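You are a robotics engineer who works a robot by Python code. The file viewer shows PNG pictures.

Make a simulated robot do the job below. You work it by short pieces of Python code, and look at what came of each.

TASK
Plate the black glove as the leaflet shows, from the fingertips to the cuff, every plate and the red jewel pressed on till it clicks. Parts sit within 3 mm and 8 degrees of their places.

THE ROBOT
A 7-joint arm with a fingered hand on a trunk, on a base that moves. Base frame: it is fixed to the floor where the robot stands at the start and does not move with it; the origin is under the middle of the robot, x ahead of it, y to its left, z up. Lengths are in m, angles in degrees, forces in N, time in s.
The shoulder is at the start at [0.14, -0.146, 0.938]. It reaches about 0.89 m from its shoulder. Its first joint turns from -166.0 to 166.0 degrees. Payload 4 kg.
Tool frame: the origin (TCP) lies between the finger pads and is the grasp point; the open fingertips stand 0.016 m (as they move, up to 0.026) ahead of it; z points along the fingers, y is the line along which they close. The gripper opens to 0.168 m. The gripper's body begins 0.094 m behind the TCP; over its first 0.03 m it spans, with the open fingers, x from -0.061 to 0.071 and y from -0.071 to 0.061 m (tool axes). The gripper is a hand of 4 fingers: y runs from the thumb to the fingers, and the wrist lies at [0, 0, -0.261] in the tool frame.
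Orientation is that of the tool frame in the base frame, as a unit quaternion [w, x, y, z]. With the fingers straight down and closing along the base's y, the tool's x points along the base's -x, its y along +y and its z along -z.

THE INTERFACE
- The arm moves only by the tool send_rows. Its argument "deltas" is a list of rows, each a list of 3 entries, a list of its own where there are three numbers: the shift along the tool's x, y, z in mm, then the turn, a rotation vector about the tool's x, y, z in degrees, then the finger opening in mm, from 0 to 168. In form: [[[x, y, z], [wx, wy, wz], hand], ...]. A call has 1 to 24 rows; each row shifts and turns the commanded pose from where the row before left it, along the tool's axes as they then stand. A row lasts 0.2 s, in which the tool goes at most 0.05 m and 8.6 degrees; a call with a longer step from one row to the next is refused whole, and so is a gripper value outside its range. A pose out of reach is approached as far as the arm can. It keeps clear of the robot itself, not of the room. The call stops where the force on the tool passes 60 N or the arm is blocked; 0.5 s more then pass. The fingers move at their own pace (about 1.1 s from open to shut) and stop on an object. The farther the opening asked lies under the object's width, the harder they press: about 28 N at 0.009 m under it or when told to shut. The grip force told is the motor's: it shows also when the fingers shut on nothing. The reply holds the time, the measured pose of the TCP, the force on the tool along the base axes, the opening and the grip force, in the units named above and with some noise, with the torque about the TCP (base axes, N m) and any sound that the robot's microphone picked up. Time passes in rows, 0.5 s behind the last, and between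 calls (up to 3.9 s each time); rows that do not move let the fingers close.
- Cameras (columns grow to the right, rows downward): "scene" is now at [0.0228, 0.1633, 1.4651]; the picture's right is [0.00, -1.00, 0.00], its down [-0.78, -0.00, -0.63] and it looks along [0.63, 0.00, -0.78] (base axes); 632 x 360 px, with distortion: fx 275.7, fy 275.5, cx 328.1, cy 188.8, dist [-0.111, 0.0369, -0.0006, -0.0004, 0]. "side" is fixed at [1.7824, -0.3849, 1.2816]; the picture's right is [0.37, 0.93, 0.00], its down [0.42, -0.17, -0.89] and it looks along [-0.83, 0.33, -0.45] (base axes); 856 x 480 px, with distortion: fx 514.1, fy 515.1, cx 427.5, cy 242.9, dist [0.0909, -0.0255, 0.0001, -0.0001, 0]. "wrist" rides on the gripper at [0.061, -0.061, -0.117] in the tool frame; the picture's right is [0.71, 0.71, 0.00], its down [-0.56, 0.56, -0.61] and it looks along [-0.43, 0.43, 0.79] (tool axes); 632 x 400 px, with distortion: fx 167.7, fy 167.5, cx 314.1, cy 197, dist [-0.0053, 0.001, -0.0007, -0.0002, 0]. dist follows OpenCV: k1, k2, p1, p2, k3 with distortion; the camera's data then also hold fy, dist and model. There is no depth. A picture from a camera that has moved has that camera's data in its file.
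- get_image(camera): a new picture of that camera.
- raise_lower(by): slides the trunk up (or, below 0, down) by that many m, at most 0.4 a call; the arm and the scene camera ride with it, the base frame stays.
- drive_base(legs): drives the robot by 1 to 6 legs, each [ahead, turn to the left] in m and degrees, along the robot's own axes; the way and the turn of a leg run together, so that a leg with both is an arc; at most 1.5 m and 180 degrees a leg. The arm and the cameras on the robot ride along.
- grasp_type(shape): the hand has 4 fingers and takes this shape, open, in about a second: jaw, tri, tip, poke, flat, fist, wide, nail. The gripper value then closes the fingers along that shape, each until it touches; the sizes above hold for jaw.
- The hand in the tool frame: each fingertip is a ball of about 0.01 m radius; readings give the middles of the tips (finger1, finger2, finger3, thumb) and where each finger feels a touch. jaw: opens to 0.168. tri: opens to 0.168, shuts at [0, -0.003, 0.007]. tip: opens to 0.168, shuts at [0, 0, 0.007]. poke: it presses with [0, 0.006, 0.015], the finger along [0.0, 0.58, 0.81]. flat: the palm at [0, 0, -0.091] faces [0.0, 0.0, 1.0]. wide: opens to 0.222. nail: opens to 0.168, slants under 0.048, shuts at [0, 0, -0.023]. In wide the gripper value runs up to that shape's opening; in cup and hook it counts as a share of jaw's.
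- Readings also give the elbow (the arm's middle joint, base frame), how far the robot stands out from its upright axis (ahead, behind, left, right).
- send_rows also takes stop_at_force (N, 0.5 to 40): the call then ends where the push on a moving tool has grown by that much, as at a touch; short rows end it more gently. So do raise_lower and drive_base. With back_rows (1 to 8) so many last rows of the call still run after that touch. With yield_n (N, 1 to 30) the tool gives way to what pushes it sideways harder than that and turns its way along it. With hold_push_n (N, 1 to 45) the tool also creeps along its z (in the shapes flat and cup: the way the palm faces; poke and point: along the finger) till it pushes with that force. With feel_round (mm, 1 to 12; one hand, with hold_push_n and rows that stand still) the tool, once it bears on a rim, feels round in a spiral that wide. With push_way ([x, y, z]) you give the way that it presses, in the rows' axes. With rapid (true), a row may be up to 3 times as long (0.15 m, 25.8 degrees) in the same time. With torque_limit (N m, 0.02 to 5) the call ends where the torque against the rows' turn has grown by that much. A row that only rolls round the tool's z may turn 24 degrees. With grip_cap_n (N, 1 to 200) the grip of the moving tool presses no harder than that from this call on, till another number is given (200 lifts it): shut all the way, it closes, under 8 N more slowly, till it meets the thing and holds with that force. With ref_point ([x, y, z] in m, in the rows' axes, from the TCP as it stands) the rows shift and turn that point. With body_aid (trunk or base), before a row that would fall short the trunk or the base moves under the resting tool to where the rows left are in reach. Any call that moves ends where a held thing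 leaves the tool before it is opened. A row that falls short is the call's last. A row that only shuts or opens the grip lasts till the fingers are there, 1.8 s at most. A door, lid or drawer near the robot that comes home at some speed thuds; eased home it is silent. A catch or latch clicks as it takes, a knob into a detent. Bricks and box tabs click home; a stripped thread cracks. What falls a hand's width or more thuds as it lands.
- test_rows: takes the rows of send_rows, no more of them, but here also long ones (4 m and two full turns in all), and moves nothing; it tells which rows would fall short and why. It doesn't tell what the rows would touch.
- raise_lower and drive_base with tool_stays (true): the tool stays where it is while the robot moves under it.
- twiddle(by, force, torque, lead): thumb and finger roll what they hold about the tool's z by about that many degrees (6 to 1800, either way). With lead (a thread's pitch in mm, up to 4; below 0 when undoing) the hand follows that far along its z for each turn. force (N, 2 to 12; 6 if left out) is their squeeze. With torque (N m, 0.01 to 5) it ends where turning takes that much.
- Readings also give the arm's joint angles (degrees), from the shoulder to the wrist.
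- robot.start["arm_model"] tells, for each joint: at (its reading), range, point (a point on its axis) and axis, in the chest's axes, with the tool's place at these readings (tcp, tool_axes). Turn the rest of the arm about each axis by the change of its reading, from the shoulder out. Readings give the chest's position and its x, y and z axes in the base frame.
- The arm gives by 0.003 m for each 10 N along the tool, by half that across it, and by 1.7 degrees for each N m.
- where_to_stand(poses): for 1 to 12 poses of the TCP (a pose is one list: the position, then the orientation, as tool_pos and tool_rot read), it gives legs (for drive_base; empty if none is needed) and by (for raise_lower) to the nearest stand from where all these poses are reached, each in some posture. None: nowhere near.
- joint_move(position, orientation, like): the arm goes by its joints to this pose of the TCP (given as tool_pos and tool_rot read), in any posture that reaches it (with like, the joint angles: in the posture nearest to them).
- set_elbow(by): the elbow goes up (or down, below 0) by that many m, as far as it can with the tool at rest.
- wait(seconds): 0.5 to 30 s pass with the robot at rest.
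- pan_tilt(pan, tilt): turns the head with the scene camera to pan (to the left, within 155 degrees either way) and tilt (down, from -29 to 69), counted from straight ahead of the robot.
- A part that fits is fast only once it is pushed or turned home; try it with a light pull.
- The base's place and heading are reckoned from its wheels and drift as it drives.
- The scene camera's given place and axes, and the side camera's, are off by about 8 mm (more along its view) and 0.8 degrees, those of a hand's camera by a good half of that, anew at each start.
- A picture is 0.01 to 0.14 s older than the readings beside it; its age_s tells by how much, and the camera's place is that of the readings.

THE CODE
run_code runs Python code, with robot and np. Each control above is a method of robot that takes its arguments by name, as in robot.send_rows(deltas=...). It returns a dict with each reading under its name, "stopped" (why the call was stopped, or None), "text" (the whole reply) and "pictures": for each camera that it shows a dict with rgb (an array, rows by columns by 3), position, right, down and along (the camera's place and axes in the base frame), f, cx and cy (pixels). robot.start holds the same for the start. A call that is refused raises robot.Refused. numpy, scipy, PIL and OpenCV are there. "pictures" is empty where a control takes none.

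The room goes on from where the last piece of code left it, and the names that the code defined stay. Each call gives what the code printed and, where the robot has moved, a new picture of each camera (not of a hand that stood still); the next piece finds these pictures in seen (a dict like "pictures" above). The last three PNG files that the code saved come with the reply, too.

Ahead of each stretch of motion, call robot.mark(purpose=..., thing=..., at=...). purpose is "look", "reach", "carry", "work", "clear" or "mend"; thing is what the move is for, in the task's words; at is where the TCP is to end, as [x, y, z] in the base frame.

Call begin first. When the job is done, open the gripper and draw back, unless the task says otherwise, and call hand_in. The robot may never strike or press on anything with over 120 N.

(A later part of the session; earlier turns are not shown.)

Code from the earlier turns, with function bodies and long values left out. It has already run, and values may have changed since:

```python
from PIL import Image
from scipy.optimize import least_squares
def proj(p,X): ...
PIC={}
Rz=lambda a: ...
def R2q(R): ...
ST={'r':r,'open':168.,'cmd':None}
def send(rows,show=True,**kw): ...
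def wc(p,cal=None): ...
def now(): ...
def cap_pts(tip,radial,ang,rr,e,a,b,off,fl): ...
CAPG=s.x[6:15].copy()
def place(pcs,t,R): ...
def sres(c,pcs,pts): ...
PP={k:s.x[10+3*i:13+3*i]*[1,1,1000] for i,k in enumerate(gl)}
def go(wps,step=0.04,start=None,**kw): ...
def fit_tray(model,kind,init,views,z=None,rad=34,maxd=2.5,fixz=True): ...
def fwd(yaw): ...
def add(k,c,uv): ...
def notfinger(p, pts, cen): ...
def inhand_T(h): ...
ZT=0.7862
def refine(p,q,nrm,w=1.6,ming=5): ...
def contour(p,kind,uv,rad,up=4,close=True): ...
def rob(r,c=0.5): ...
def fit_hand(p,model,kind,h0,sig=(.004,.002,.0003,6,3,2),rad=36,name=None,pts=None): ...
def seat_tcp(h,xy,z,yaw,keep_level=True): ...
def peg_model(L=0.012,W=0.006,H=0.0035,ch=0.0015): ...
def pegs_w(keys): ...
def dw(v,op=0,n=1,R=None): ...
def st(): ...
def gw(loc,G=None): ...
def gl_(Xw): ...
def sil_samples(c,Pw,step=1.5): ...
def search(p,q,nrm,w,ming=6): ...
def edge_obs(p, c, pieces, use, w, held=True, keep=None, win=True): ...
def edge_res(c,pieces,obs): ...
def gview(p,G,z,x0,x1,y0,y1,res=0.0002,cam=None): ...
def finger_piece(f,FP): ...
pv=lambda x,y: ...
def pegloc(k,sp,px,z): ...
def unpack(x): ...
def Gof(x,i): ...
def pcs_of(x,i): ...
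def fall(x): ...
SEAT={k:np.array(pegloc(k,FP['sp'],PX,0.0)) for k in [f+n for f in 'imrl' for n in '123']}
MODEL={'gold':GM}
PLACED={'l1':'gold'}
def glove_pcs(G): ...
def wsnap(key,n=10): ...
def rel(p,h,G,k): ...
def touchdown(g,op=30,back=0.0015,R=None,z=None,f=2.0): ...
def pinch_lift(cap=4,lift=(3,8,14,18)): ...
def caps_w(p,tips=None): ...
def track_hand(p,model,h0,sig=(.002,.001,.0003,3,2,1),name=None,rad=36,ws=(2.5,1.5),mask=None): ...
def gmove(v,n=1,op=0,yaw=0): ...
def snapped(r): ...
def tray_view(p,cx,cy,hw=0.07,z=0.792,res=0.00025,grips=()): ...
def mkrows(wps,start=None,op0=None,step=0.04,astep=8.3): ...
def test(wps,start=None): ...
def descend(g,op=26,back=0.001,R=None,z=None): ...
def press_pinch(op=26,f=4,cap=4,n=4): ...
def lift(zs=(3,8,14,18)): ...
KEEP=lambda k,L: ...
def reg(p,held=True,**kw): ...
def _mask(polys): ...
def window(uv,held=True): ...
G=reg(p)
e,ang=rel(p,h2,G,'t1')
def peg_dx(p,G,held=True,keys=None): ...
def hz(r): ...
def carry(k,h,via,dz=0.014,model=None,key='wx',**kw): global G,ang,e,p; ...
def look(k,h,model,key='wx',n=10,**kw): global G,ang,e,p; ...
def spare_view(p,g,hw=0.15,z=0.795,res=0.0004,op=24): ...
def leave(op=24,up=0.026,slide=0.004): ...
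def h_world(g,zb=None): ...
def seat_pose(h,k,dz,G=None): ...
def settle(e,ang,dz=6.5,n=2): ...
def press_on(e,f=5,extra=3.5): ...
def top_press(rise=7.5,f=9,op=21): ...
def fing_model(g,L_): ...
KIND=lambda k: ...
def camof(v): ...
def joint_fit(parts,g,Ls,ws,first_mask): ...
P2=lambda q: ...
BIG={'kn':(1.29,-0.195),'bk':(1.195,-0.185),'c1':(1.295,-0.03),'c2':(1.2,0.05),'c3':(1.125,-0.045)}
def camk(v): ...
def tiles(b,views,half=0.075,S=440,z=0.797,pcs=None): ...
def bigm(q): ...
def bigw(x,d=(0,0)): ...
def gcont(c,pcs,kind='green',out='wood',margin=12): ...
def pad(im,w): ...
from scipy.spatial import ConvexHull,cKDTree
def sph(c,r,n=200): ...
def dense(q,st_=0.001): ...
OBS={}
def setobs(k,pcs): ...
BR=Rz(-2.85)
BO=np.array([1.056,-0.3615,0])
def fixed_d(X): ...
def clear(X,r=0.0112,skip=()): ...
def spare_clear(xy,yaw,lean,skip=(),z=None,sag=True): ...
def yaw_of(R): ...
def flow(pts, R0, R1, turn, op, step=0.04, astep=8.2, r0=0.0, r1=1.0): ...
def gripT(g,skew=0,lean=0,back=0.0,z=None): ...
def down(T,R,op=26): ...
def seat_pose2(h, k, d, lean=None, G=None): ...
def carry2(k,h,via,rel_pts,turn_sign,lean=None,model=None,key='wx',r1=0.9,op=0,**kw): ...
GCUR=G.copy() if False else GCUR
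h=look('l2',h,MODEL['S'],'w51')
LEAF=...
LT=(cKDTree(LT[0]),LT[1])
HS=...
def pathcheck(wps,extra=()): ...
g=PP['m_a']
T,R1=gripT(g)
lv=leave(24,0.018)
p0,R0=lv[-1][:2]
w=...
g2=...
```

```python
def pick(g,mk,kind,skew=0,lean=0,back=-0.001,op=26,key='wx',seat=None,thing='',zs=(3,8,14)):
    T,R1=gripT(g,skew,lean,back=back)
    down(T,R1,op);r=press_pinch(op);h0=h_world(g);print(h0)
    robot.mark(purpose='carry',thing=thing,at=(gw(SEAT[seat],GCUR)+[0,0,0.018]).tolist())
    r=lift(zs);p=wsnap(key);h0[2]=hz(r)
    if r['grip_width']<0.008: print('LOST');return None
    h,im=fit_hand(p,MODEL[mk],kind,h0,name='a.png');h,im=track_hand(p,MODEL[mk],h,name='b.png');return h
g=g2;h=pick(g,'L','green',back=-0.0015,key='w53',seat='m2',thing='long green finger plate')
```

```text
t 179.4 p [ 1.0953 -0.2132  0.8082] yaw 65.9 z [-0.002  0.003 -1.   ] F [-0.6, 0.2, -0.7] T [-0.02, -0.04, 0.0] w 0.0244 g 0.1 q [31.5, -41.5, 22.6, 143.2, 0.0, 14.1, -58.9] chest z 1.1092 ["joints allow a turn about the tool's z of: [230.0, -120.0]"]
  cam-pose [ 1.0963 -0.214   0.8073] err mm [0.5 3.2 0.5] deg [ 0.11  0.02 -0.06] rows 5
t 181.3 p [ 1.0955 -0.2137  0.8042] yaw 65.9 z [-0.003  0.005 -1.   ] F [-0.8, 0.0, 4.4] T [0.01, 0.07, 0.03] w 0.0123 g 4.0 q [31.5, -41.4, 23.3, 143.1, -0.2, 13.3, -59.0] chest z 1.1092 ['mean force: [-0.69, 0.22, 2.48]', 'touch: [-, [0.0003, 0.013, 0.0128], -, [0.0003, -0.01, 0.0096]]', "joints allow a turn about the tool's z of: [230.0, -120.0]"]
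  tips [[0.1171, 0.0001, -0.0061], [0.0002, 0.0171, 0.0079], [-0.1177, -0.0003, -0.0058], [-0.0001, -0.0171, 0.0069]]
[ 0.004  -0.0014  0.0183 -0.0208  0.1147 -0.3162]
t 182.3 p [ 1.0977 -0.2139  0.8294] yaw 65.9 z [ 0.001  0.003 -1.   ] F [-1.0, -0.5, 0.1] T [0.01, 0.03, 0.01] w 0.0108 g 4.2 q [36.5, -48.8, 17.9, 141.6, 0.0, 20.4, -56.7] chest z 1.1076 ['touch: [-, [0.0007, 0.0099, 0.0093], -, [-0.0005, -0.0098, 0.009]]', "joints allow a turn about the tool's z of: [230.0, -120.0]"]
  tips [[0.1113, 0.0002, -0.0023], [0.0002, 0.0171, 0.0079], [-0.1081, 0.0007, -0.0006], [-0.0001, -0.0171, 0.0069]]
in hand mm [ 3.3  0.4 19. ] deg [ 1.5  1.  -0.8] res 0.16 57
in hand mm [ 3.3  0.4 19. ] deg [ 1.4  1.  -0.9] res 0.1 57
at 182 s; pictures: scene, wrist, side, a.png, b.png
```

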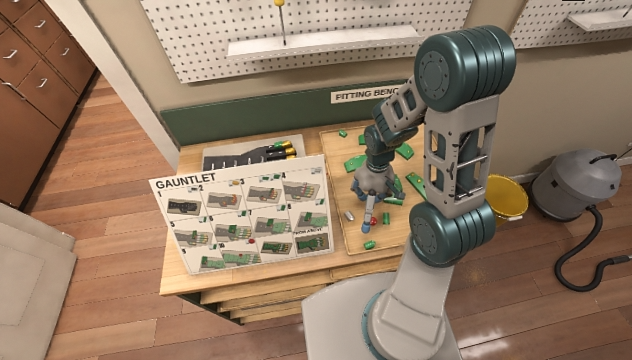

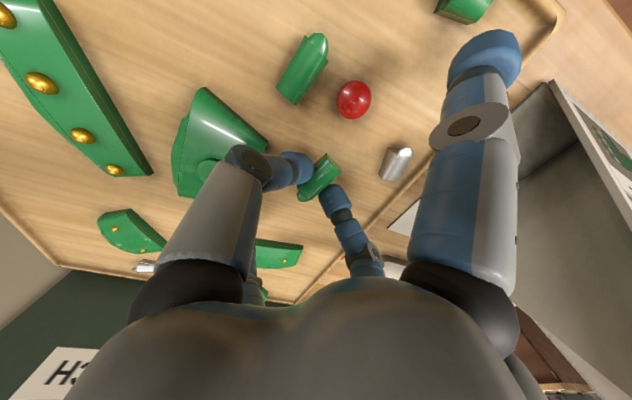

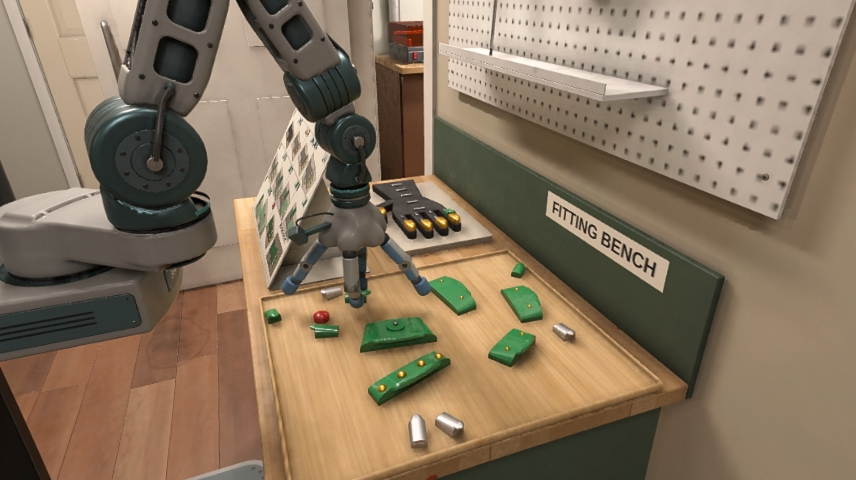

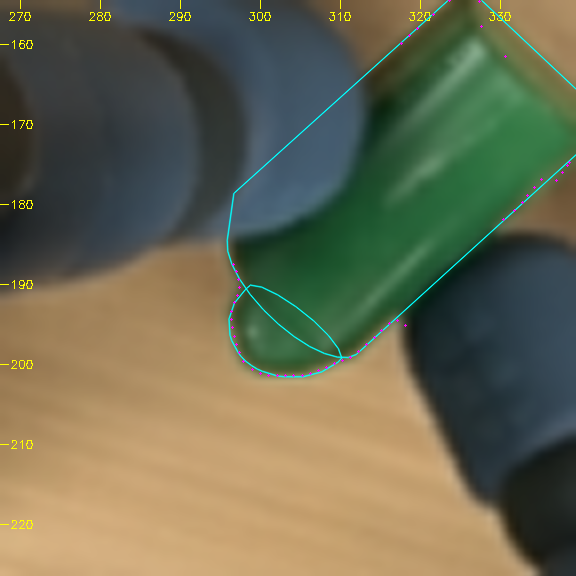

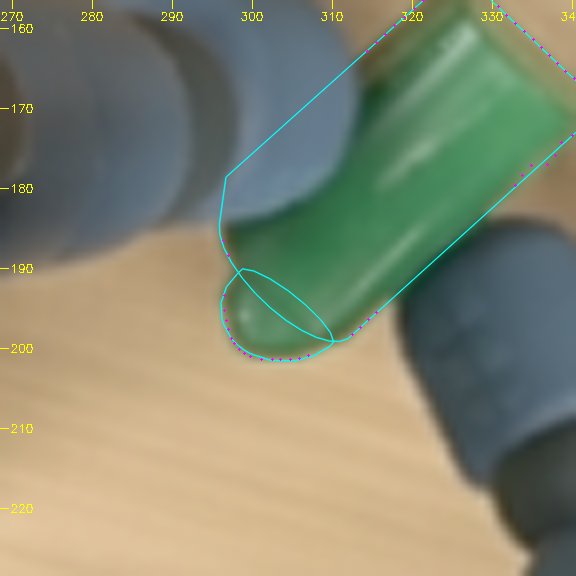

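```python
def carry2(k,h,via,rel_pts,turn_sign,lean=None,model=None,key='wx',r0=0.0,r1=0.9,op=0,**kw):
    p0=st();R0=ST['R'];Ps=[seat_pose2(h,k,d,lean) for d in rel_pts];R1=Ps[-1][1]
    turn=(yaw_of(R1)-yaw_of(R0))%360
    if turn_sign<0: turn-=360
    if turn_sign==0: turn=(turn+180)%360-180
    w=flow([p0]+via+[q[0] for q in Ps[:-1]],R0,R1,turn,op,r0=r0,r1=r1)+[(Ps[-1][0],R1,op,0.012)]
    assert pathcheck(w)>1
    go(w);return look(k,h,model,key,**kw)
h=carry2('m2',h,[[1.10,-0.17,0.856],[1.07,-0.075,0.868],[0.93,-0.01,0.868]],[[4,0,27],[-2,0,19],[-2,0,13]],0,lean=0,model=MODEL['L'],key='w54',r1=0.62)
```

```text
path 15 {'leaflet': (4.5, 4, 1), 'wall': (113.9, 13, 9), 'shelf': (46.9, 12, 13), 'tray': (36.5, 0, 3)}
t 185.7 p [0.8526 0.0026 0.8447] yaw -4.2 z [ 0.008 -0.    -1.   ] F [-0.2, 0.2, 0.3] T [0.03, -0.01, 0.0] w 0.0107 g 3.9 q [-1.2, -25.4, 48.1, 80.5, 0.5, 51.5, 27.3] chest z 1.1081 ['touch: [-, [-0.0002, 0.0099, 0.0099], -, [0.0001, -0.0097, 0.0098]]', "joints allow a turn about the tool's z of: [150.0, -200.0]"]
  cam-pose [0.8531 0.0034 0.8455] err mm [-0.7  0.4 -2.5] deg [-0.06 -0.31 -0.15] rows 15
reg d [-0.05  0.19  0.65 -0.01] sd [0.1  0.06 0.15 0.07] n 225 res 0.09
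 peg dx [-0.2 -0.2 -0.1 -0.4]
in hand mm [ 3.5  0.5 18.9] deg [ 1.4  0.6 -0.9] res 0.3 54
plate from seat m2 [-2.47  0.26  9.88] yaw,pitch,roll [-0.1  0.3 -0.9]
at 186 s; pictures: scene, wrist, side, a.png, b.png
```

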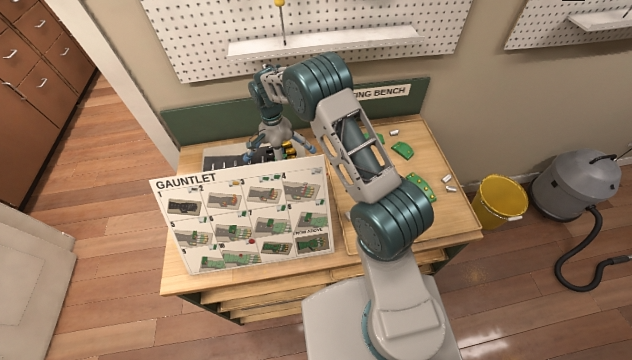

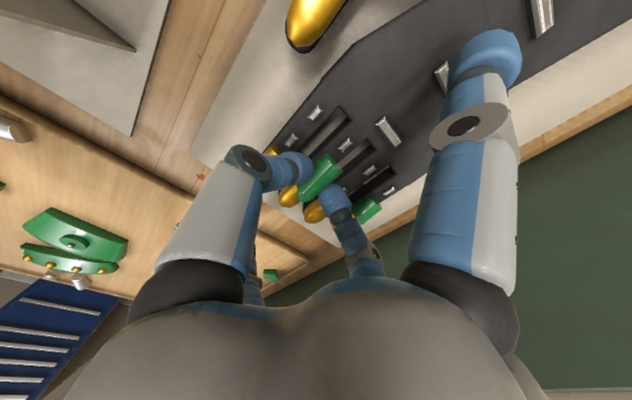

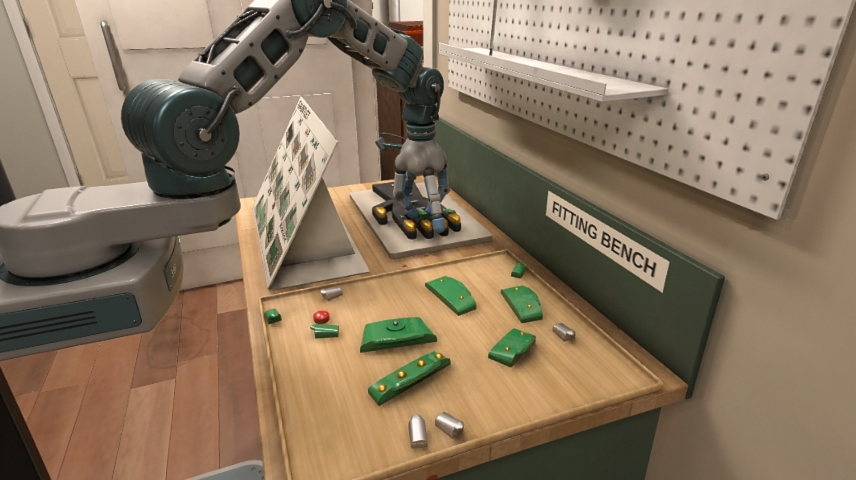

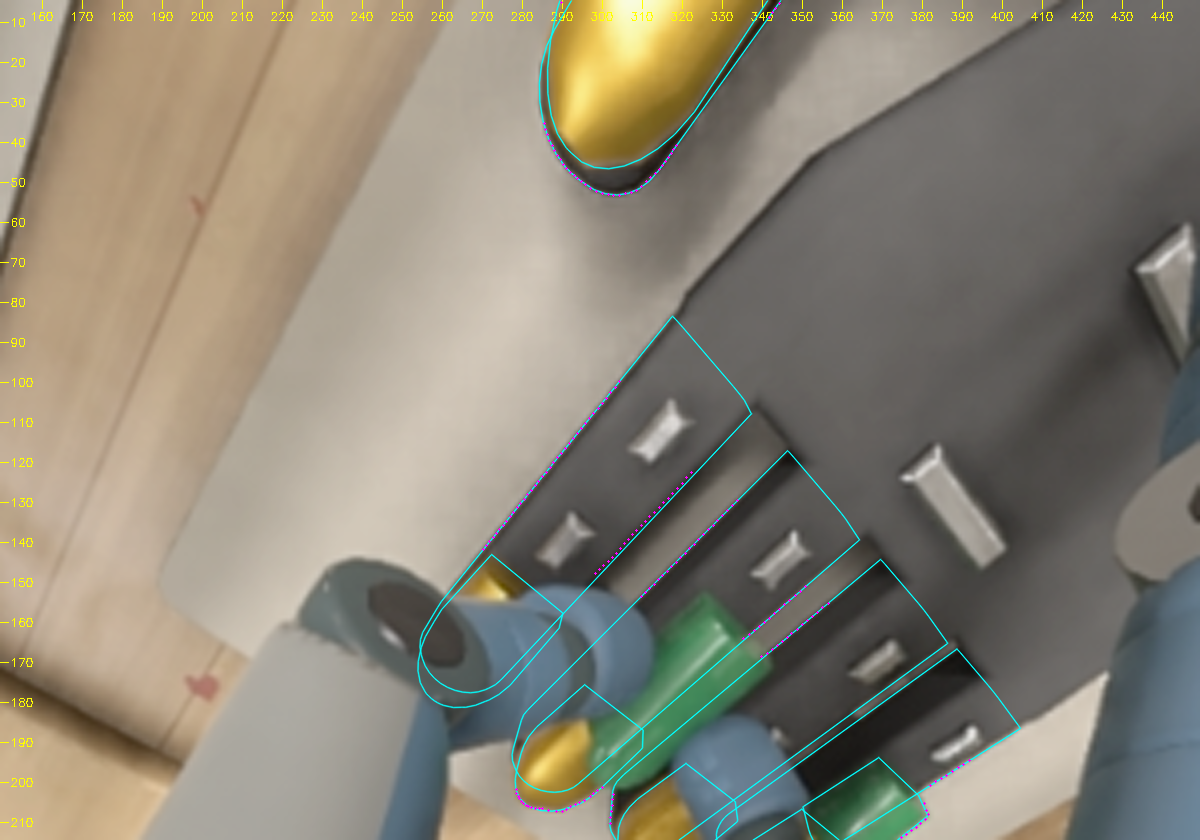

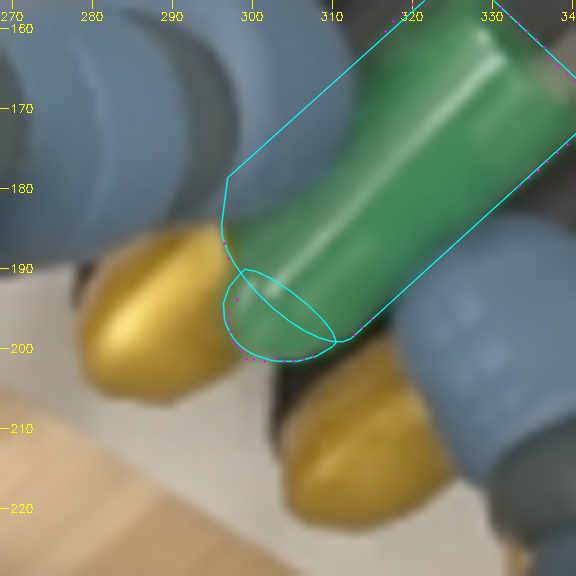

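```python
robot.mark(purpose='work',thing='long green finger plate (middle finger)',at=(gw(SEAT['m2'],G)+[0,0,0.018]).tolist())
def press_on2(e,f=5,extra=3.0,xoff=-0.3):
    st();E=np.array(e)*1000-[xoff,0,0];k=np.where(np.abs(E[:2])>0.3,1,0);first=max(0.5,E[2]-7)
    n=int(np.ceil(E[2]-first+extra))
    r=send(gmove([-E[0]*k[0],-E[1]*k[1],-first],2)+gmove([0,0,-n],n),stop_at_force=f);print('SNAP' if snapped(r) else 'NO SNAP',r['fingertips']);return r
r=press_on2(e,f=6)
h=look('m2',h,MODEL['L'],'w55')
```

```text
t 188.4 p [0.855  0.0044 0.8353] yaw -4.0 z [ 0.004 -0.    -1.   ] F [0.5, -1.4, 3.6] T [-0.06, -0.01, 0.01] w 0.0128 g 4.0 q [-1.1, -25.3, 49.4, 80.7, 0.4, 50.1, 27.0] chest z 1.1082 ['touch: [-, [0.0, 0.0093, 0.0087], -, [0.0005, -0.0112, 0.0092]]', "joints allow a turn about the tool's z of: [150.0, -200.0]", 'heard: snap']
SNAP [[0.1113, 0.0002, -0.0023], [-0.0005, 0.0164, 0.007], [-0.1057, -0.0004, -0.0004], [-0.0002, -0.0174, 0.0067]]
reg d [-0.43 -0.87  0.55  0.11] sd [0.09 0.05 0.13 0.06] n 250 res 0.09
 peg dx [-0.7 -0.4  0.  -0.3]
in hand mm [ 3.   0.5 18.9] deg [ 0.   0.7 -0.8] res 0.36 44
plate from seat m2 [ 0.43  0.68 -0.67] yaw,pitch,roll [-1.4  0.4 -0.8]
at 188 s; pictures: scene, wrist, side, a.png, b.png
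```

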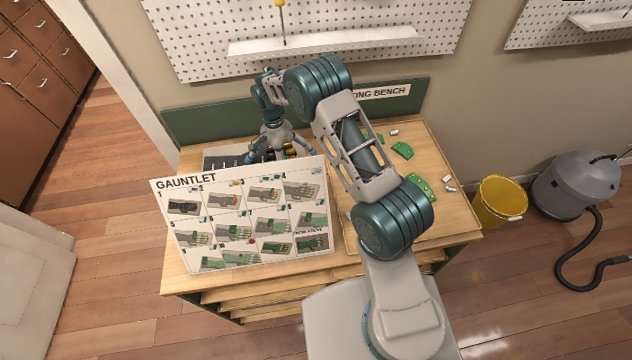

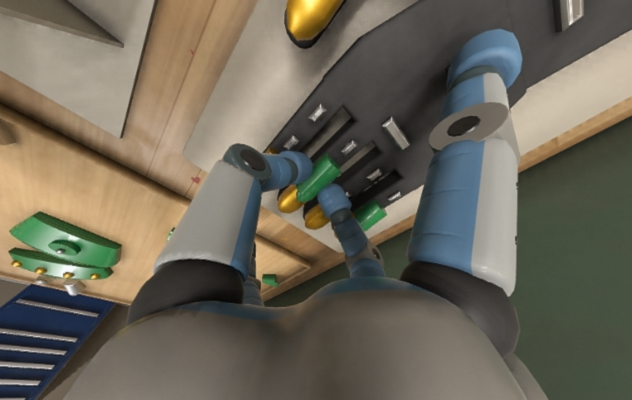

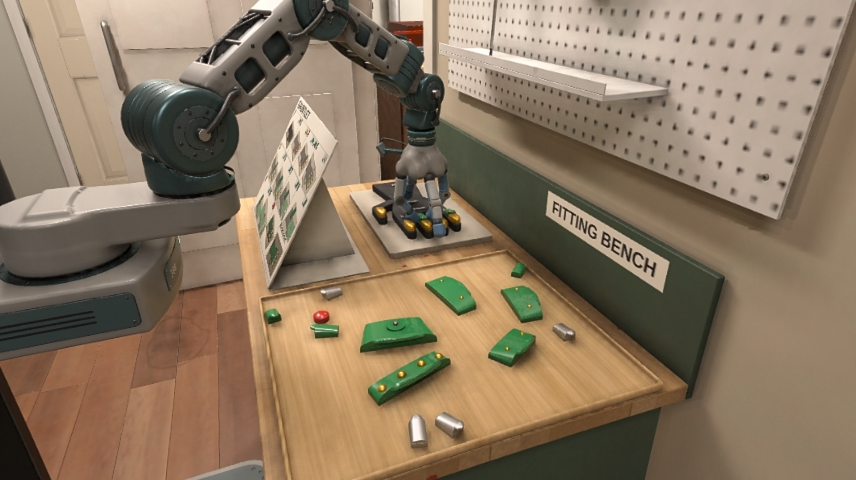

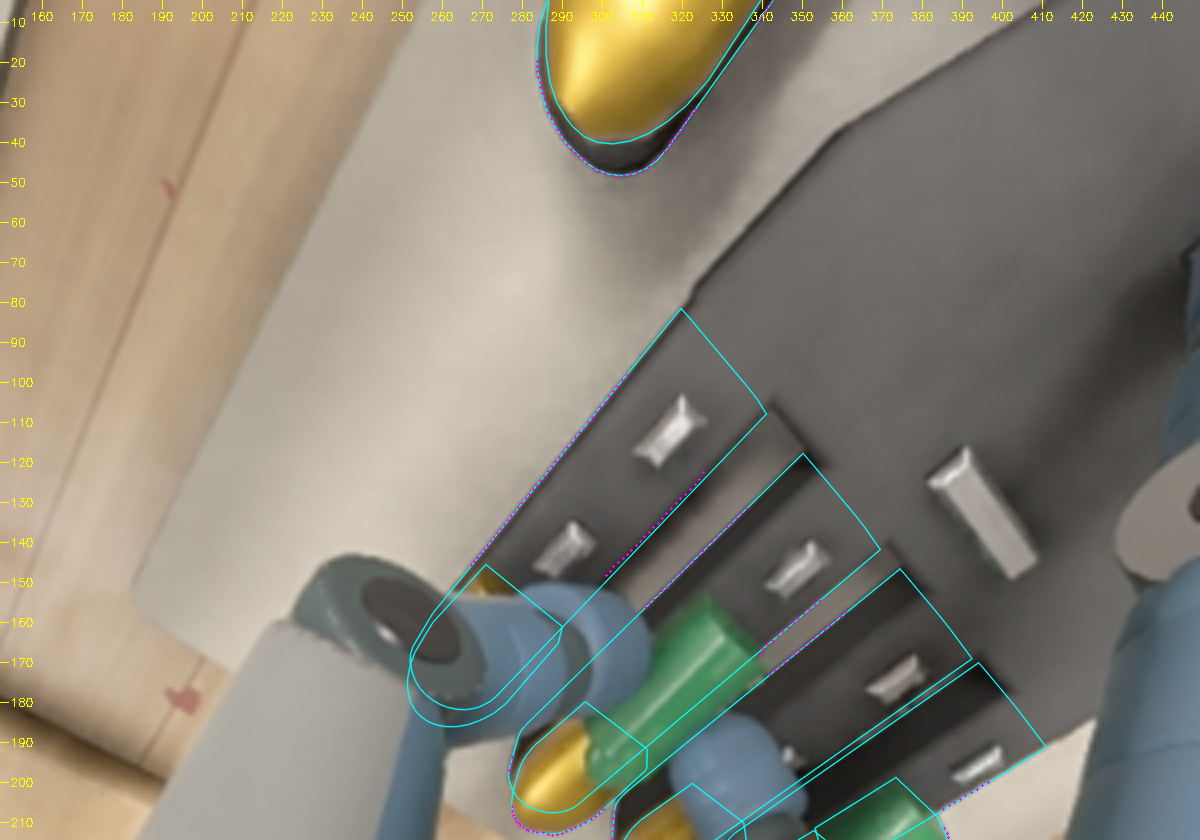

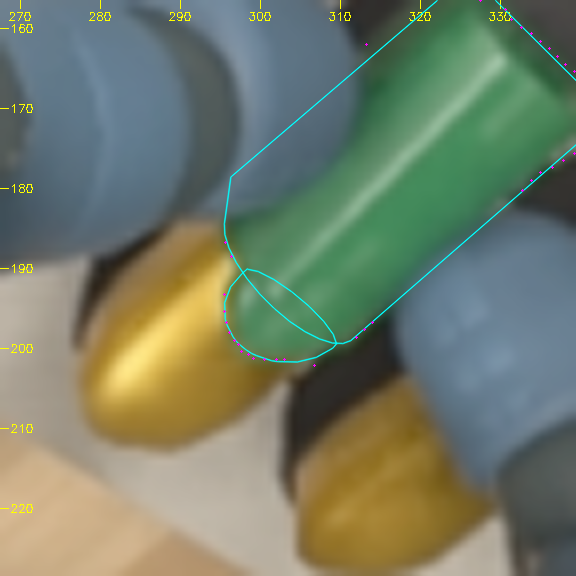

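```python
PLACED['m2']='L';OBS.pop('m_a')
c=wc(PIC['w52'])
for k,mk,kind in (('m_b','L','green'),('s_l','P','silver')):
    g2,im=fit_tray(MODEL[mk],kind,PP[k],[c],rad=50);Image.fromarray(im).save(k+'.png');print(k,PP[k],g2)
print(robot.start['arm_model'])
def tpath(wps):
    rows,_=mkrows(wps,start=now(),step=0.2,astep=40);r=robot.test_rows(deltas=rows);print(len(rows),r['text'].split('\nfingertips')[0])
p0=st();R0=ST['R']
for k,sk,ln in (('m_b',12,2),('m_near',0,0),('s_l',0,0)):
    T,R1=gripT(PP[k],sk,ln);turn=PP[k][2]+sk-yaw_of(R0)
    print(k);tpath([(p0+[0,0,0.03],R0,24),([1.08,-0.07,0.866],Rz(turn*.3)@R0,24),([1.11,-0.2,0.86],Rz(turn*.7)@R0,24),(T+[0,0,0.03],R1,24),(T,R1,24)])
```

```text
fit [   1.1338   -0.2787 -108.5795] med res 0.24
m_b [   1.1356   -0.2782 -109.0817] [   1.1338   -0.2787 -108.5795]
fit [  1.0256  -0.2436 -74.2864] med res 0.34
s_l [  1.027   -0.2426 -74.4378] [  1.0256  -0.2436 -74.2864]
{'at': [61.22, -23.66, -7.0, 97.01, -13.04, 89.99, -114.51], 'range': [[-164.0, 164.0], [-135.0, 135.0], [-84.0, 118.0], [2.0, 147.0], [-84.0, 84.0], [-115.0, 115.0], [-172.0, 172.0]], 'point': [[0.06, 0.0, -0.1597], [0.1399, -0.1454, -0.0797], [0.1399, -0.1454, 0.0001], [0.1429, -0.1477, 0.2648], [0.3106, -0.2766, 0.3007], [0.3787, -0.3077, 0.3007], [0.3787, -0.3077, 0.2307]], 'axis': [[0.0, 0.0, -1.0], [0.0, 0.0, -1.0], [0.6095, 0.7928, 0.0], [0.6095, 0.7928, 0.0], [-0.0001, 0.0001, -1.0], [0.4149, 0.9099, 0.0], [0.0, 0.0, -1.0]], 'slides': [False, False, False, False, False, False, False], 'tcp': [0.3787, -0.3077, 0.0399], 'tool_axes': [[-1.0, 0.0001, 0.0], [0.0001, 1.0, 0.0], [0.0, 0.0, -1.0]]}
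m_b
6 every row is in reach
m_near
6 every row is in reach
s_l
6 every row is in reach
at 188 s; pictures: scene, wrist, side, m_b.png, s_l.png
```

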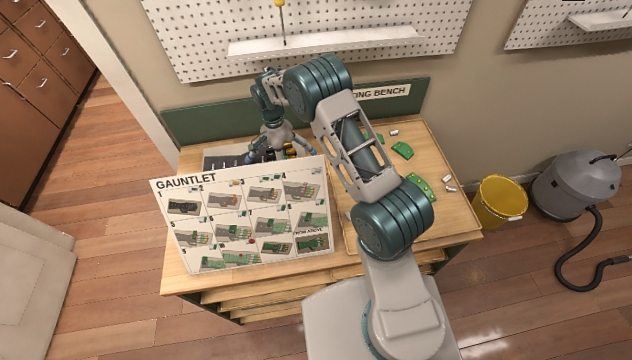

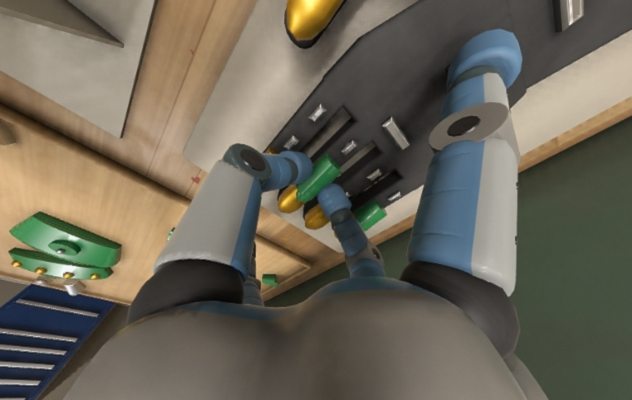

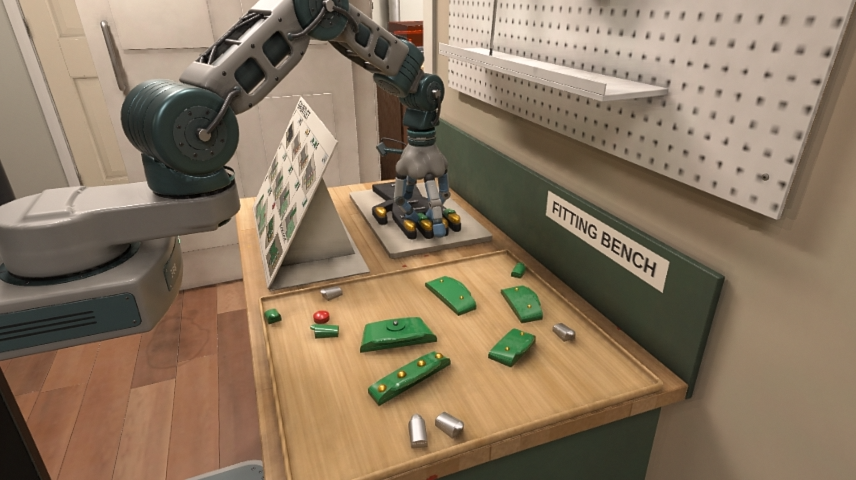

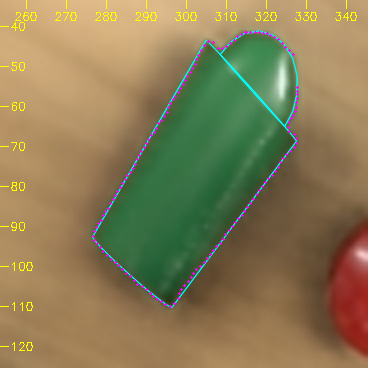

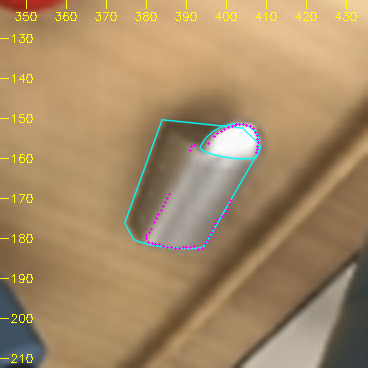

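```python
BIG['j']=(1.092,-0.277)
Image.fromarray(tiles('j',['s47','w52','w53','w13'],half=0.016,S=440,z=0.792)).save('a.png')
def jm(q):  # radius bottom, radius widest, its height, radius top, top height
    r0,r1,z1,r2,z2=np.array(q)/1000;A=np.linspace(0,2*np.pi,24,endpoint=False);ring=lambda r,z:np.c_[r*np.cos(A),r*np.sin(A),np.full(24,z)]
    return [np.vstack([ring(r0,0)]+[ring(r2+(r1-r2)*np.cos(t),z1+(z2-z1)*np.sin(t)) for t in np.linspace(0,np.pi/2,6)])]
vs=['s47','w52','w53','w13'];cs=[camk(v) for v in vs]
x=np.r_[1.091,-0.277,11,11,5,1,13,np.zeros(8)];jw=lambda x,i:place(jm(x[2:7]),np.r_[x[:2]+x[7+2*i:9+2*i],ZT],np.eye(3))
pts=[contour(c,'red',proj(c,[x[0],x[1],0.792])[0],30) for c in cs]
s=least_squares(lambda x:np.r_[np.concatenate([rob(sres(c,jw(x,i),pts[i]),0.5) for i,c in enumerate(cs)]),x[7:]/0.001,(x[2:7]-[11,11,5,1,13])/4],x,x_scale=np.r_[.001,.001,np.ones(5),np.full(8,.001)]);x=s.x;print(x.round(4),np.median(abs(s.fun)))
Image.fromarray(np.hstack([tiles('j',[v],half=0.016,S=440,z=0.792,pcs=jw(x,i)) for i,v in enumerate(vs)])).save('b.png');JX=x.copy()
```

```text
[ 1.0909 -0.2775 12.7782 12.9021  8.3546  0.688  10.1406  0.0013  0.0004 -0.0009 -0.0005 -0.0002 -0.0007 -0.0002  0.0007] 0.08741938540233651
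at 188 s; pictures: a.png, b.png
```

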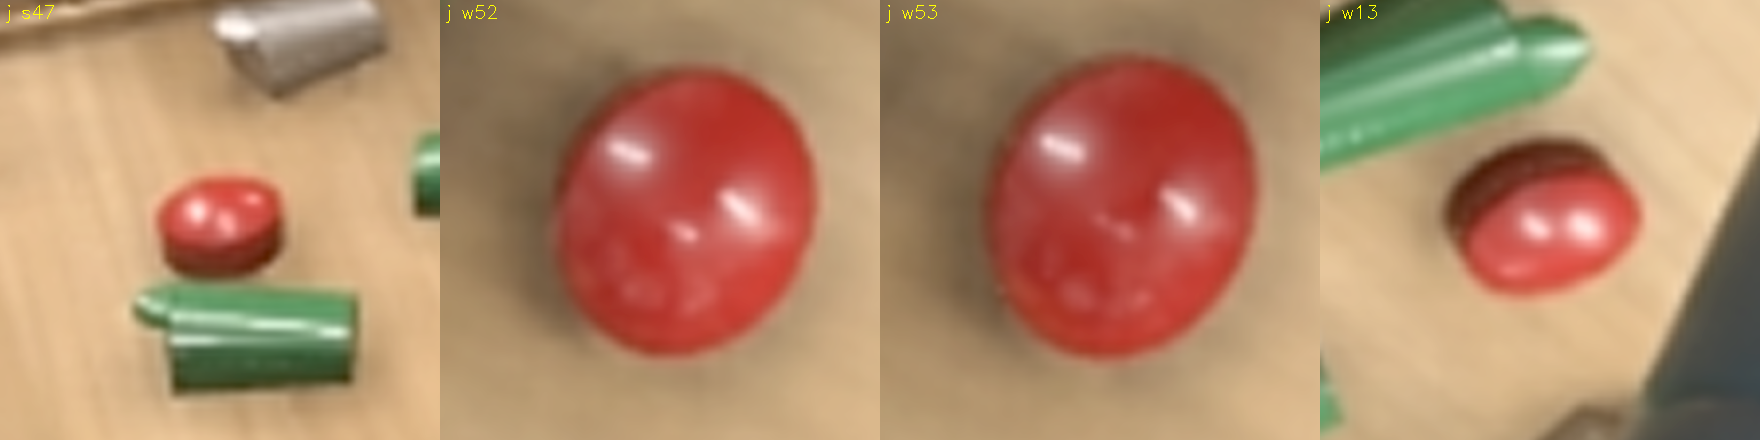

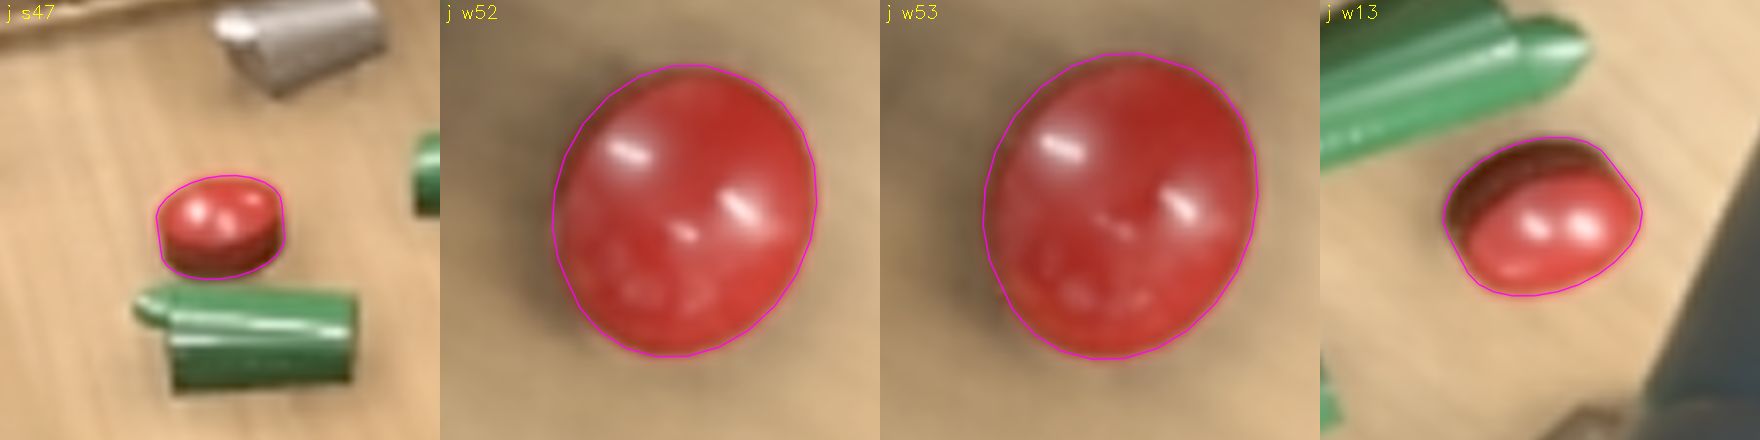

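```python
MODEL['J']=jm([12.8,12.9,8.3,0.7,13]);setobs('jewel',place(MODEL['J'],np.r_[1.0903,-0.278,ZT],np.eye(3)))
PP['m_b']=np.array([1.1338,-0.2787,-108.58]);setobs('m_b',place(MODEL['L'],np.r_[PP['m_b'][:2],ZT],Rz(PP['m_b'][2])))
def caps_at(T,R,op):
    out=[]
    for sg in(1,-1):
        y_=op/2000+0.0095;ang=np.interp(y_,[0.01,0.03,0.093],[-40,-31,17]);g_=CAPG[:6].copy();g_[3]=0.018
        out.append(cap_pts([0,sg*y_,0.0066],[0,sg,0],ang,*g_)@R.T+T)
    return out
def cap_clear(T,R,op,keys):
    o={}
    for k in keys:
        t,eq=OBS[k];v=[]
        for q in caps_at(T,R,op):
            d=t.query(q)[0];ins=np.any([(q@e[:,:3].T+e[:,3]).max(1)<0 for e in eq],0);v.append(round(float(np.where(ins,-d,d).min())*1000,1))
        o[k]=v
    return o
g=PP['m_b']
for sk,ln in ((0,5),(5,4),(8,3),(10,3),(12,1)):
    for bk,lat,op in ((0,0,24),(0.003,0.001,24),(0.003,0.001,22),(-0.003,0.001,24)):
        T,R=gripT(g,sk,ln,back=bk);T=T+lat*fwd(g[2]+90);print(sk,ln,bk,lat,op,cap_clear(T,R,op,['jewel','m_b']),spare_clear(T,g[2]+sk,ln,('m_b',)))
```

```text
0 5 0 0 24 {'jewel': [42.8, -1.3], 'm_b': [3.5, 3.6]} [(np.float64(-1.5), 'rim'), (-2.4, 'bk')]
0 5 0.003 0.001 24 {'jewel': [44.4, 1.3], 'm_b': [4.6, 2.7]} [(np.float64(-3.9), 'rim'), (-2.9, 'bk')]
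0 5 0.003 0.001 22 {'jewel': [43.4, 2.1], 'm_b': [3.7, 1.9]} [(np.float64(-3.9), 'rim'), (-2.9, 'bk')]
0 5 -0.003 0.001 24 {'jewel': [43.2, -1.9], 'm_b': [4.3, 2.5]} [(np.float64(1.6), 'rim'), (-2.3, 'bk')]
5 4 0 0 24 {'jewel': [43.1, -2.4], 'm_b': [3.6, 3.4]} [(np.float64(1.2), 'rim'), (2.7, 'bk')]
5 4 0.003 0.001 24 {'jewel': [44.8, 0.4], 'm_b': [4.7, 2.6]} [(np.float64(-1.2), 'rim'), (1.9, 'bk')]
5 4 0.003 0.001 22 {'jewel': [43.8, 1.3], 'm_b': [3.8, 1.7]} [(np.float64(-1.2), 'rim'), (1.9, 'bk')]
5 4 -0.003 0.001 24 {'jewel': [43.5, -2.6], 'm_b': [4.4, 2.3]} [(np.float64(4.1), 'rim'), (2.6, 'bk')]
8 3 0 0 24 {'jewel': [43.3, -2.7], 'm_b': [3.5, 3.1]} [(np.float64(2.7), 'rim'), (1.7, 'bk')]
8 3 0.003 0.001 24 {'jewel': [45.0, -0.9], 'm_b': [4.6, 2.3]} [(np.float64(0.5), 'rim'), (1.5, 'bk')]
8 3 0.003 0.001 22 {'jewel': [44.0, 0.9], 'm_b': [3.7, 1.4]} [(np.float64(0.5), 'rim'), (1.5, 'bk')]
8 3 -0.003 0.001 24 {'jewel': [43.6, -2.9], 'm_b': [4.3, 2.0]} [(np.float64(5.5), 'rim'), (1.7, 'bk')]
10 3 0 0 24 {'jewel': [43.3, -2.9], 'm_b': [3.5, 3.0]} [(np.float64(3.1), 'rim'), (2.9, 'bk')]
10 3 0.003 0.001 24 {'jewel': [45.1, -1.0], 'm_b': [4.5, 2.2]} [(np.float64(0.9), 'rim'), (2.4, 'bk')]
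10 3 0.003 0.001 22 {'jewel': [44.1, 0.5], 'm_b': [3.6, 1.3]} [(np.float64(0.9), 'rim'), (2.4, 'bk')]
10 3 -0.003 0.001 24 {'jewel': [43.6, -3.1], 'm_b': [4.2, 2.0]} [(np.float64(5.9), 'rim'), (2.7, 'bk')]
12 1 0 0 24 {'jewel': [43.4, -3.1], 'm_b': [3.3, 2.8]} [(np.float64(5.2), 'rim'), (2.1, 'bk')]
12 1 0.003 0.001 24 {'jewel': [45.2, -1.1], 'm_b': [4.4, 2.0]} [(np.float64(3.3), 'rim'), (1.1, 'bk')]
12 1 0.003 0.001 22 {'jewel': [44.2, 0.4], 'm_b': [3.5, 1.2]} [(np.float64(3.3), 'rim'), (1.1, 'bk')]
12 1 -0.003 0.001 24 {'jewel': [43.6, -3.2], 'm_b': [4.1, 1.7]} [(np.float64(7.7), 'rim'), (1.7, 'bk')]
at 188 s; pictures: none, as the robot has not moved
```

```python
g=PP['m_b'];T,R1=gripT(g,7,3.5,back=0.002);T=T+0.0015*fwd(g[2]+90)
lv=leave(23,0.024);p0,R0=lv[-1][:2]
w=flow([p0,[0.93,-0.012,0.868],[1.09,-0.08,0.868],[1.128,-0.2,0.86],T+[0,0.012,0.036],T+[0,0,0.026]],R0,R1,g[2]+7-yaw_of(R0),23,r0=0.15,r1=0.9)
if pathcheck(w)>2:
    robot.mark(purpose='clear',thing='long green finger plate (middle finger)',at=p0.tolist());go(lv)
    robot.mark(purpose='reach',thing='long green finger plate',at=T.tolist());go(w)
    p=wsnap('w56');c=wc(p);g2,im=fit_tray(MODEL['L'],'green',g,[c]);Image.fromarray(im).save('a.png')
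```

```text
path 16 {'leaflet': (68.3, 11, 11), 'wall': (116.1, 0, 9), 'shelf': (49.3, 0, 13), 'tray': (21.6, 15, 2)}
t 189.6 p [0.8564 0.0035 0.8568] yaw -4.0 z [ 0.004 -0.    -1.   ] F [0.9, -1.1, 0.3] T [0.02, 0.01, 0.03] w 0.0226 g 0.1 q [-1.1, -25.2, 46.4, 81.0, 0.5, 52.7, 26.9] chest z 1.1081 ["joints allow a turn about the tool's z of: [150.0, -200.0]"]
  cam-pose [0.856  0.0026 0.8565] err mm [ 0.9 -0.1 -2.3] deg [ 0.05  0.01 -0.04] rows 4
t 193.3 p [ 1.1341 -0.2778  0.8288] yaw -101.5 z [ 0.013  0.063 -0.998] F [0.8, -0.1, -0.1] T [0.02, 0.02, 0.0] w 0.0223 g 0.0 q [58.3, -74.2, 15.0, 147.9, 1.6, 13.9, 114.1] chest z 1.1081 ["joints allow a turn about the tool's z of: [50.0, -280.0]"]
  cam-pose [ 1.1343 -0.2778  0.8295] err mm [-1.5 -0.1 -1.3] deg [ 0.1   0.01 -0.07] rows 16
fit [   1.1354   -0.2803 -108.6915] med res 0.28
at 193 s; pictures: scene, wrist, side, a.png
```

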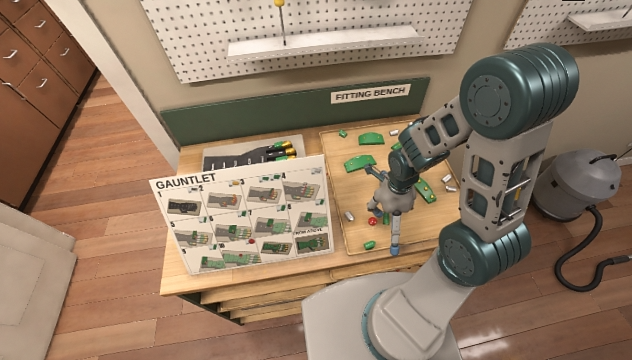

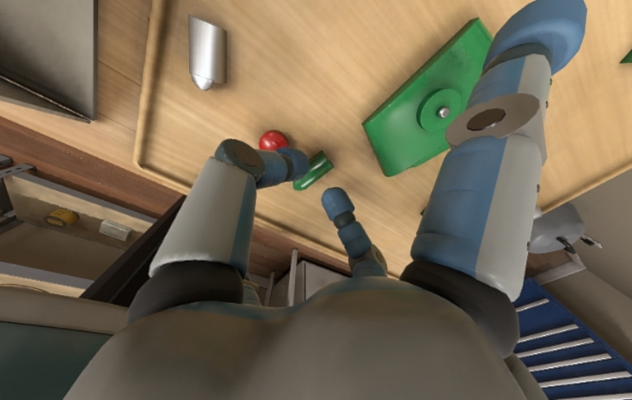

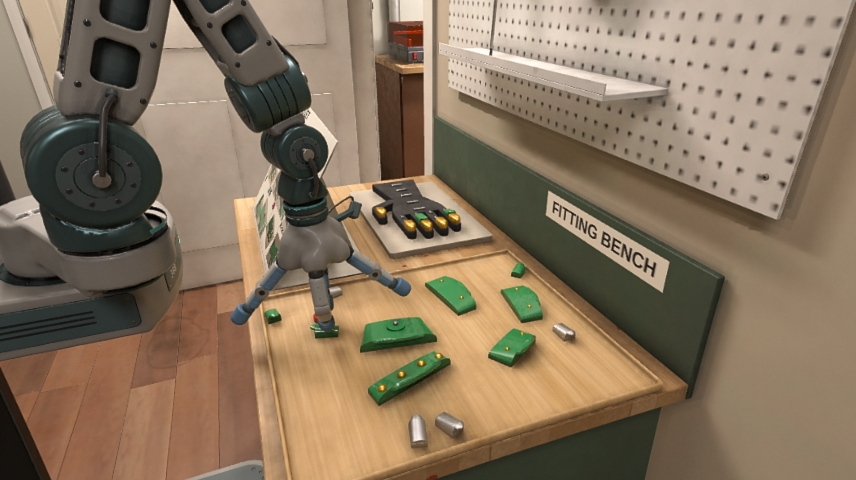

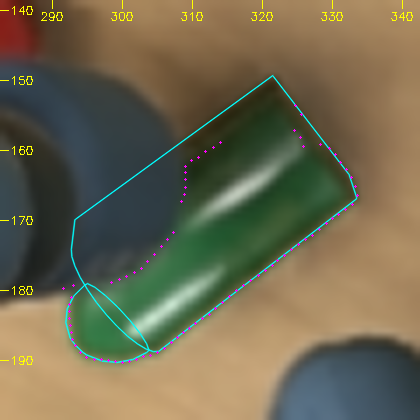

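```python
g=g2;T,R1=gripT(g,7,3.5,back=0.002);T=T+0.001*fwd(g[2]+90)
go([(T+[0,0,0.012],R1,23,0.007)])
go([(T+[0,0,0.002],R1,23,0.004)])
p=wsnap('w57');c=wc(p);g3,im=fit_tray(MODEL['L'],'green',g,[c]);Image.fromarray(im).save('a.png');print(h_world(g3))
```

```text
t 194.2 p [ 1.1379 -0.2768  0.8174] yaw -101.6 z [ 0.013  0.06  -0.998] F [0.5, -1.1, 0.0] T [0.0, -0.02, 0.0] w 0.0223 g 0.2 q [61.7, -77.3, 19.3, 145.6, 1.4, 12.0, 113.8] chest z 1.1081 ["joints allow a turn about the tool's z of: [60.0, -280.0]"]
  cam-pose [ 1.1372 -0.2781  0.8173] err mm [0.3 1.  0.6] deg [0.03 0.02 0.18] rows 2
t 195.3 p [ 1.1384 -0.2778  0.8072] yaw -101.4 z [ 0.012  0.058 -0.998] F [-1.2, 0.3, -0.4] T [-0.03, 0.01, -0.01] w 0.0223 g 0.1 q [67.6, -83.7, 23.5, 141.7, 1.5, 11.7, 114.3] chest z 1.1081 ["joints allow a turn about the tool's z of: [60.0, -280.0]"]
  cam-pose [ 1.1368 -0.2791  0.8066] err mm [-0.  -0.  -0.2] deg [-0.12 -0.02  0.05] rows 3
fit [   1.134    -0.2802 -107.9661] med res 0.76
[-0.0029 -0.0026  0.0202 -6.3319 -3.3701  0.3257]
at 195 s; pictures: scene, wrist, side, a.png
```

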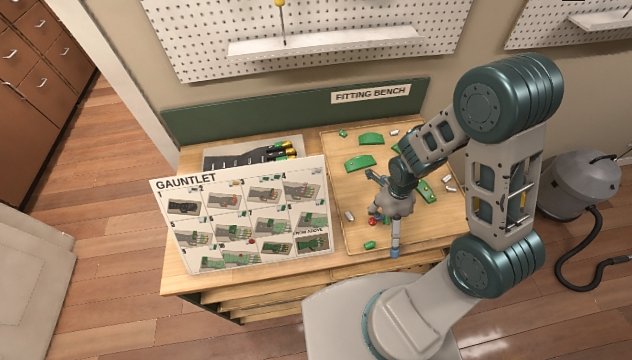

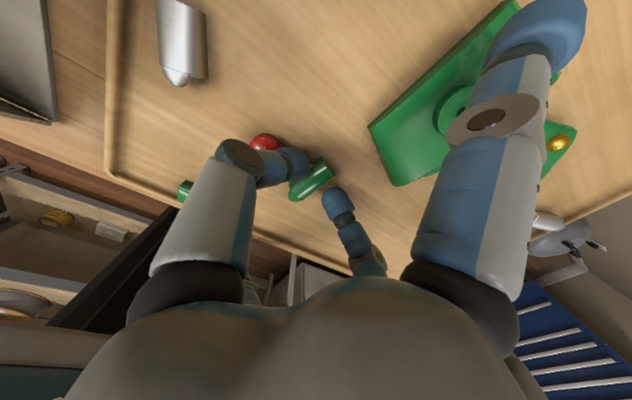

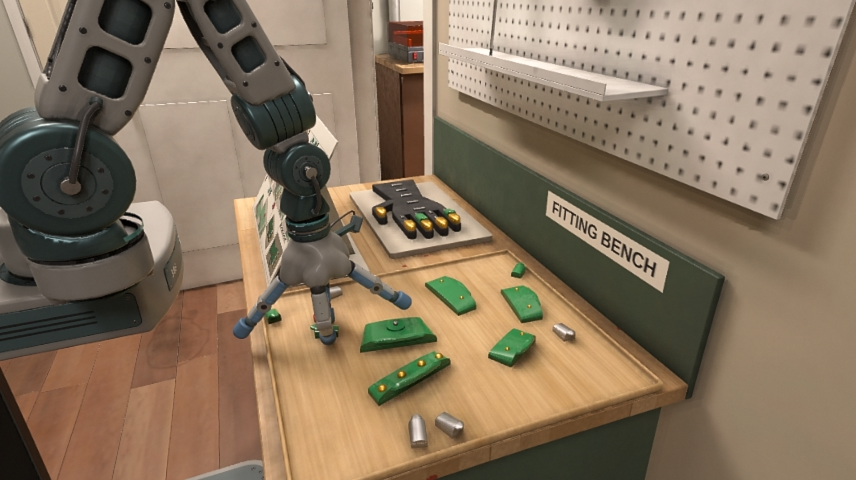

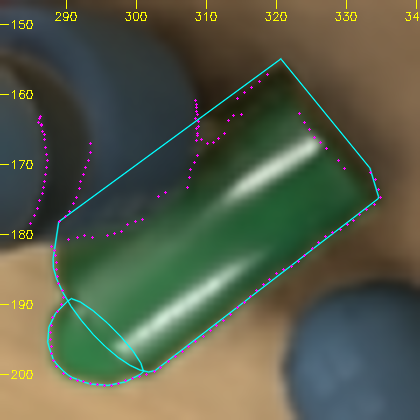

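```python
r=press_pinch(23);h0=h_world(g3);h0[1]=0.0005;print(h0)
robot.mark(purpose='carry',thing='long green finger plate',at=(gw(SEAT['r2'],GCUR)+[0,0,0.018]).tolist())
r=lift((3,8,14));p=wsnap('w58');h0[2]=hz(r)
h,im=fit_hand(p,MODEL['L'],'green',h0,name='a.png');h,im=track_hand(p,MODEL['L'],h,name='b.png')
```

```text
t 197.2 p [ 1.139  -0.2797  0.8042] yaw -101.9 z [ 0.011  0.056 -0.998] F [0.5, 0.7, 4.3] T [-0.01, -0.08, 0.01] w 0.0142 g 4.2 q [67.5, -83.3, 24.1, 141.5, 1.3, 11.3, 114.4] chest z 1.1082 ['mean force: [-0.1, -0.07, 3.04]', 'touch: [-, [-0.0015, 0.0127, 0.0113], -, [-0.0019, -0.0101, 0.0106]]', "joints allow a turn about the tool's z of: [60.0, -280.0]"]
  tips [[0.1141, 0.0003, -0.0048], [-0.0009, 0.0175, 0.0075], [-0.1123, 0.0004, -0.0042], [0.0002, -0.0167, 0.0066]]
[-0.0031  0.0005  0.018  -6.1471 -3.2887  0.3512]
t 198.3 p [ 1.1368 -0.2808  0.8289] yaw -101.9 z [ 0.01   0.057 -0.998] F [-0.1, 0.2, 0.5] T [0.0, 0.01, -0.02] w 0.0133 g 3.7 q [71.2, -87.6, 18.5, 140.2, 1.3, 18.2, 114.7] chest z 1.1068 ['touch: [-, [-0.0001, 0.0108, 0.0099], -, [-0.0008, -0.0094, 0.0102]]', "joints allow a turn about the tool's z of: [50.0, -280.0]"]
  tips [[0.1075, -0.0003, 0.0007], [-0.0009, 0.0175, 0.0075], [-0.1071, -0.0007, 0.0004], [0.0002, -0.0167, 0.0066]]
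in hand mm [-3.4  1.3 18.9] deg [-6.6 -4.1 -0.1] res 0.31 70
in hand mm [-3.   1.4 18.9] deg [-6.3 -3.7 -0.2] res 0.14 48
at 198 s; pictures: scene, wrist, side, a.png, b.png
```

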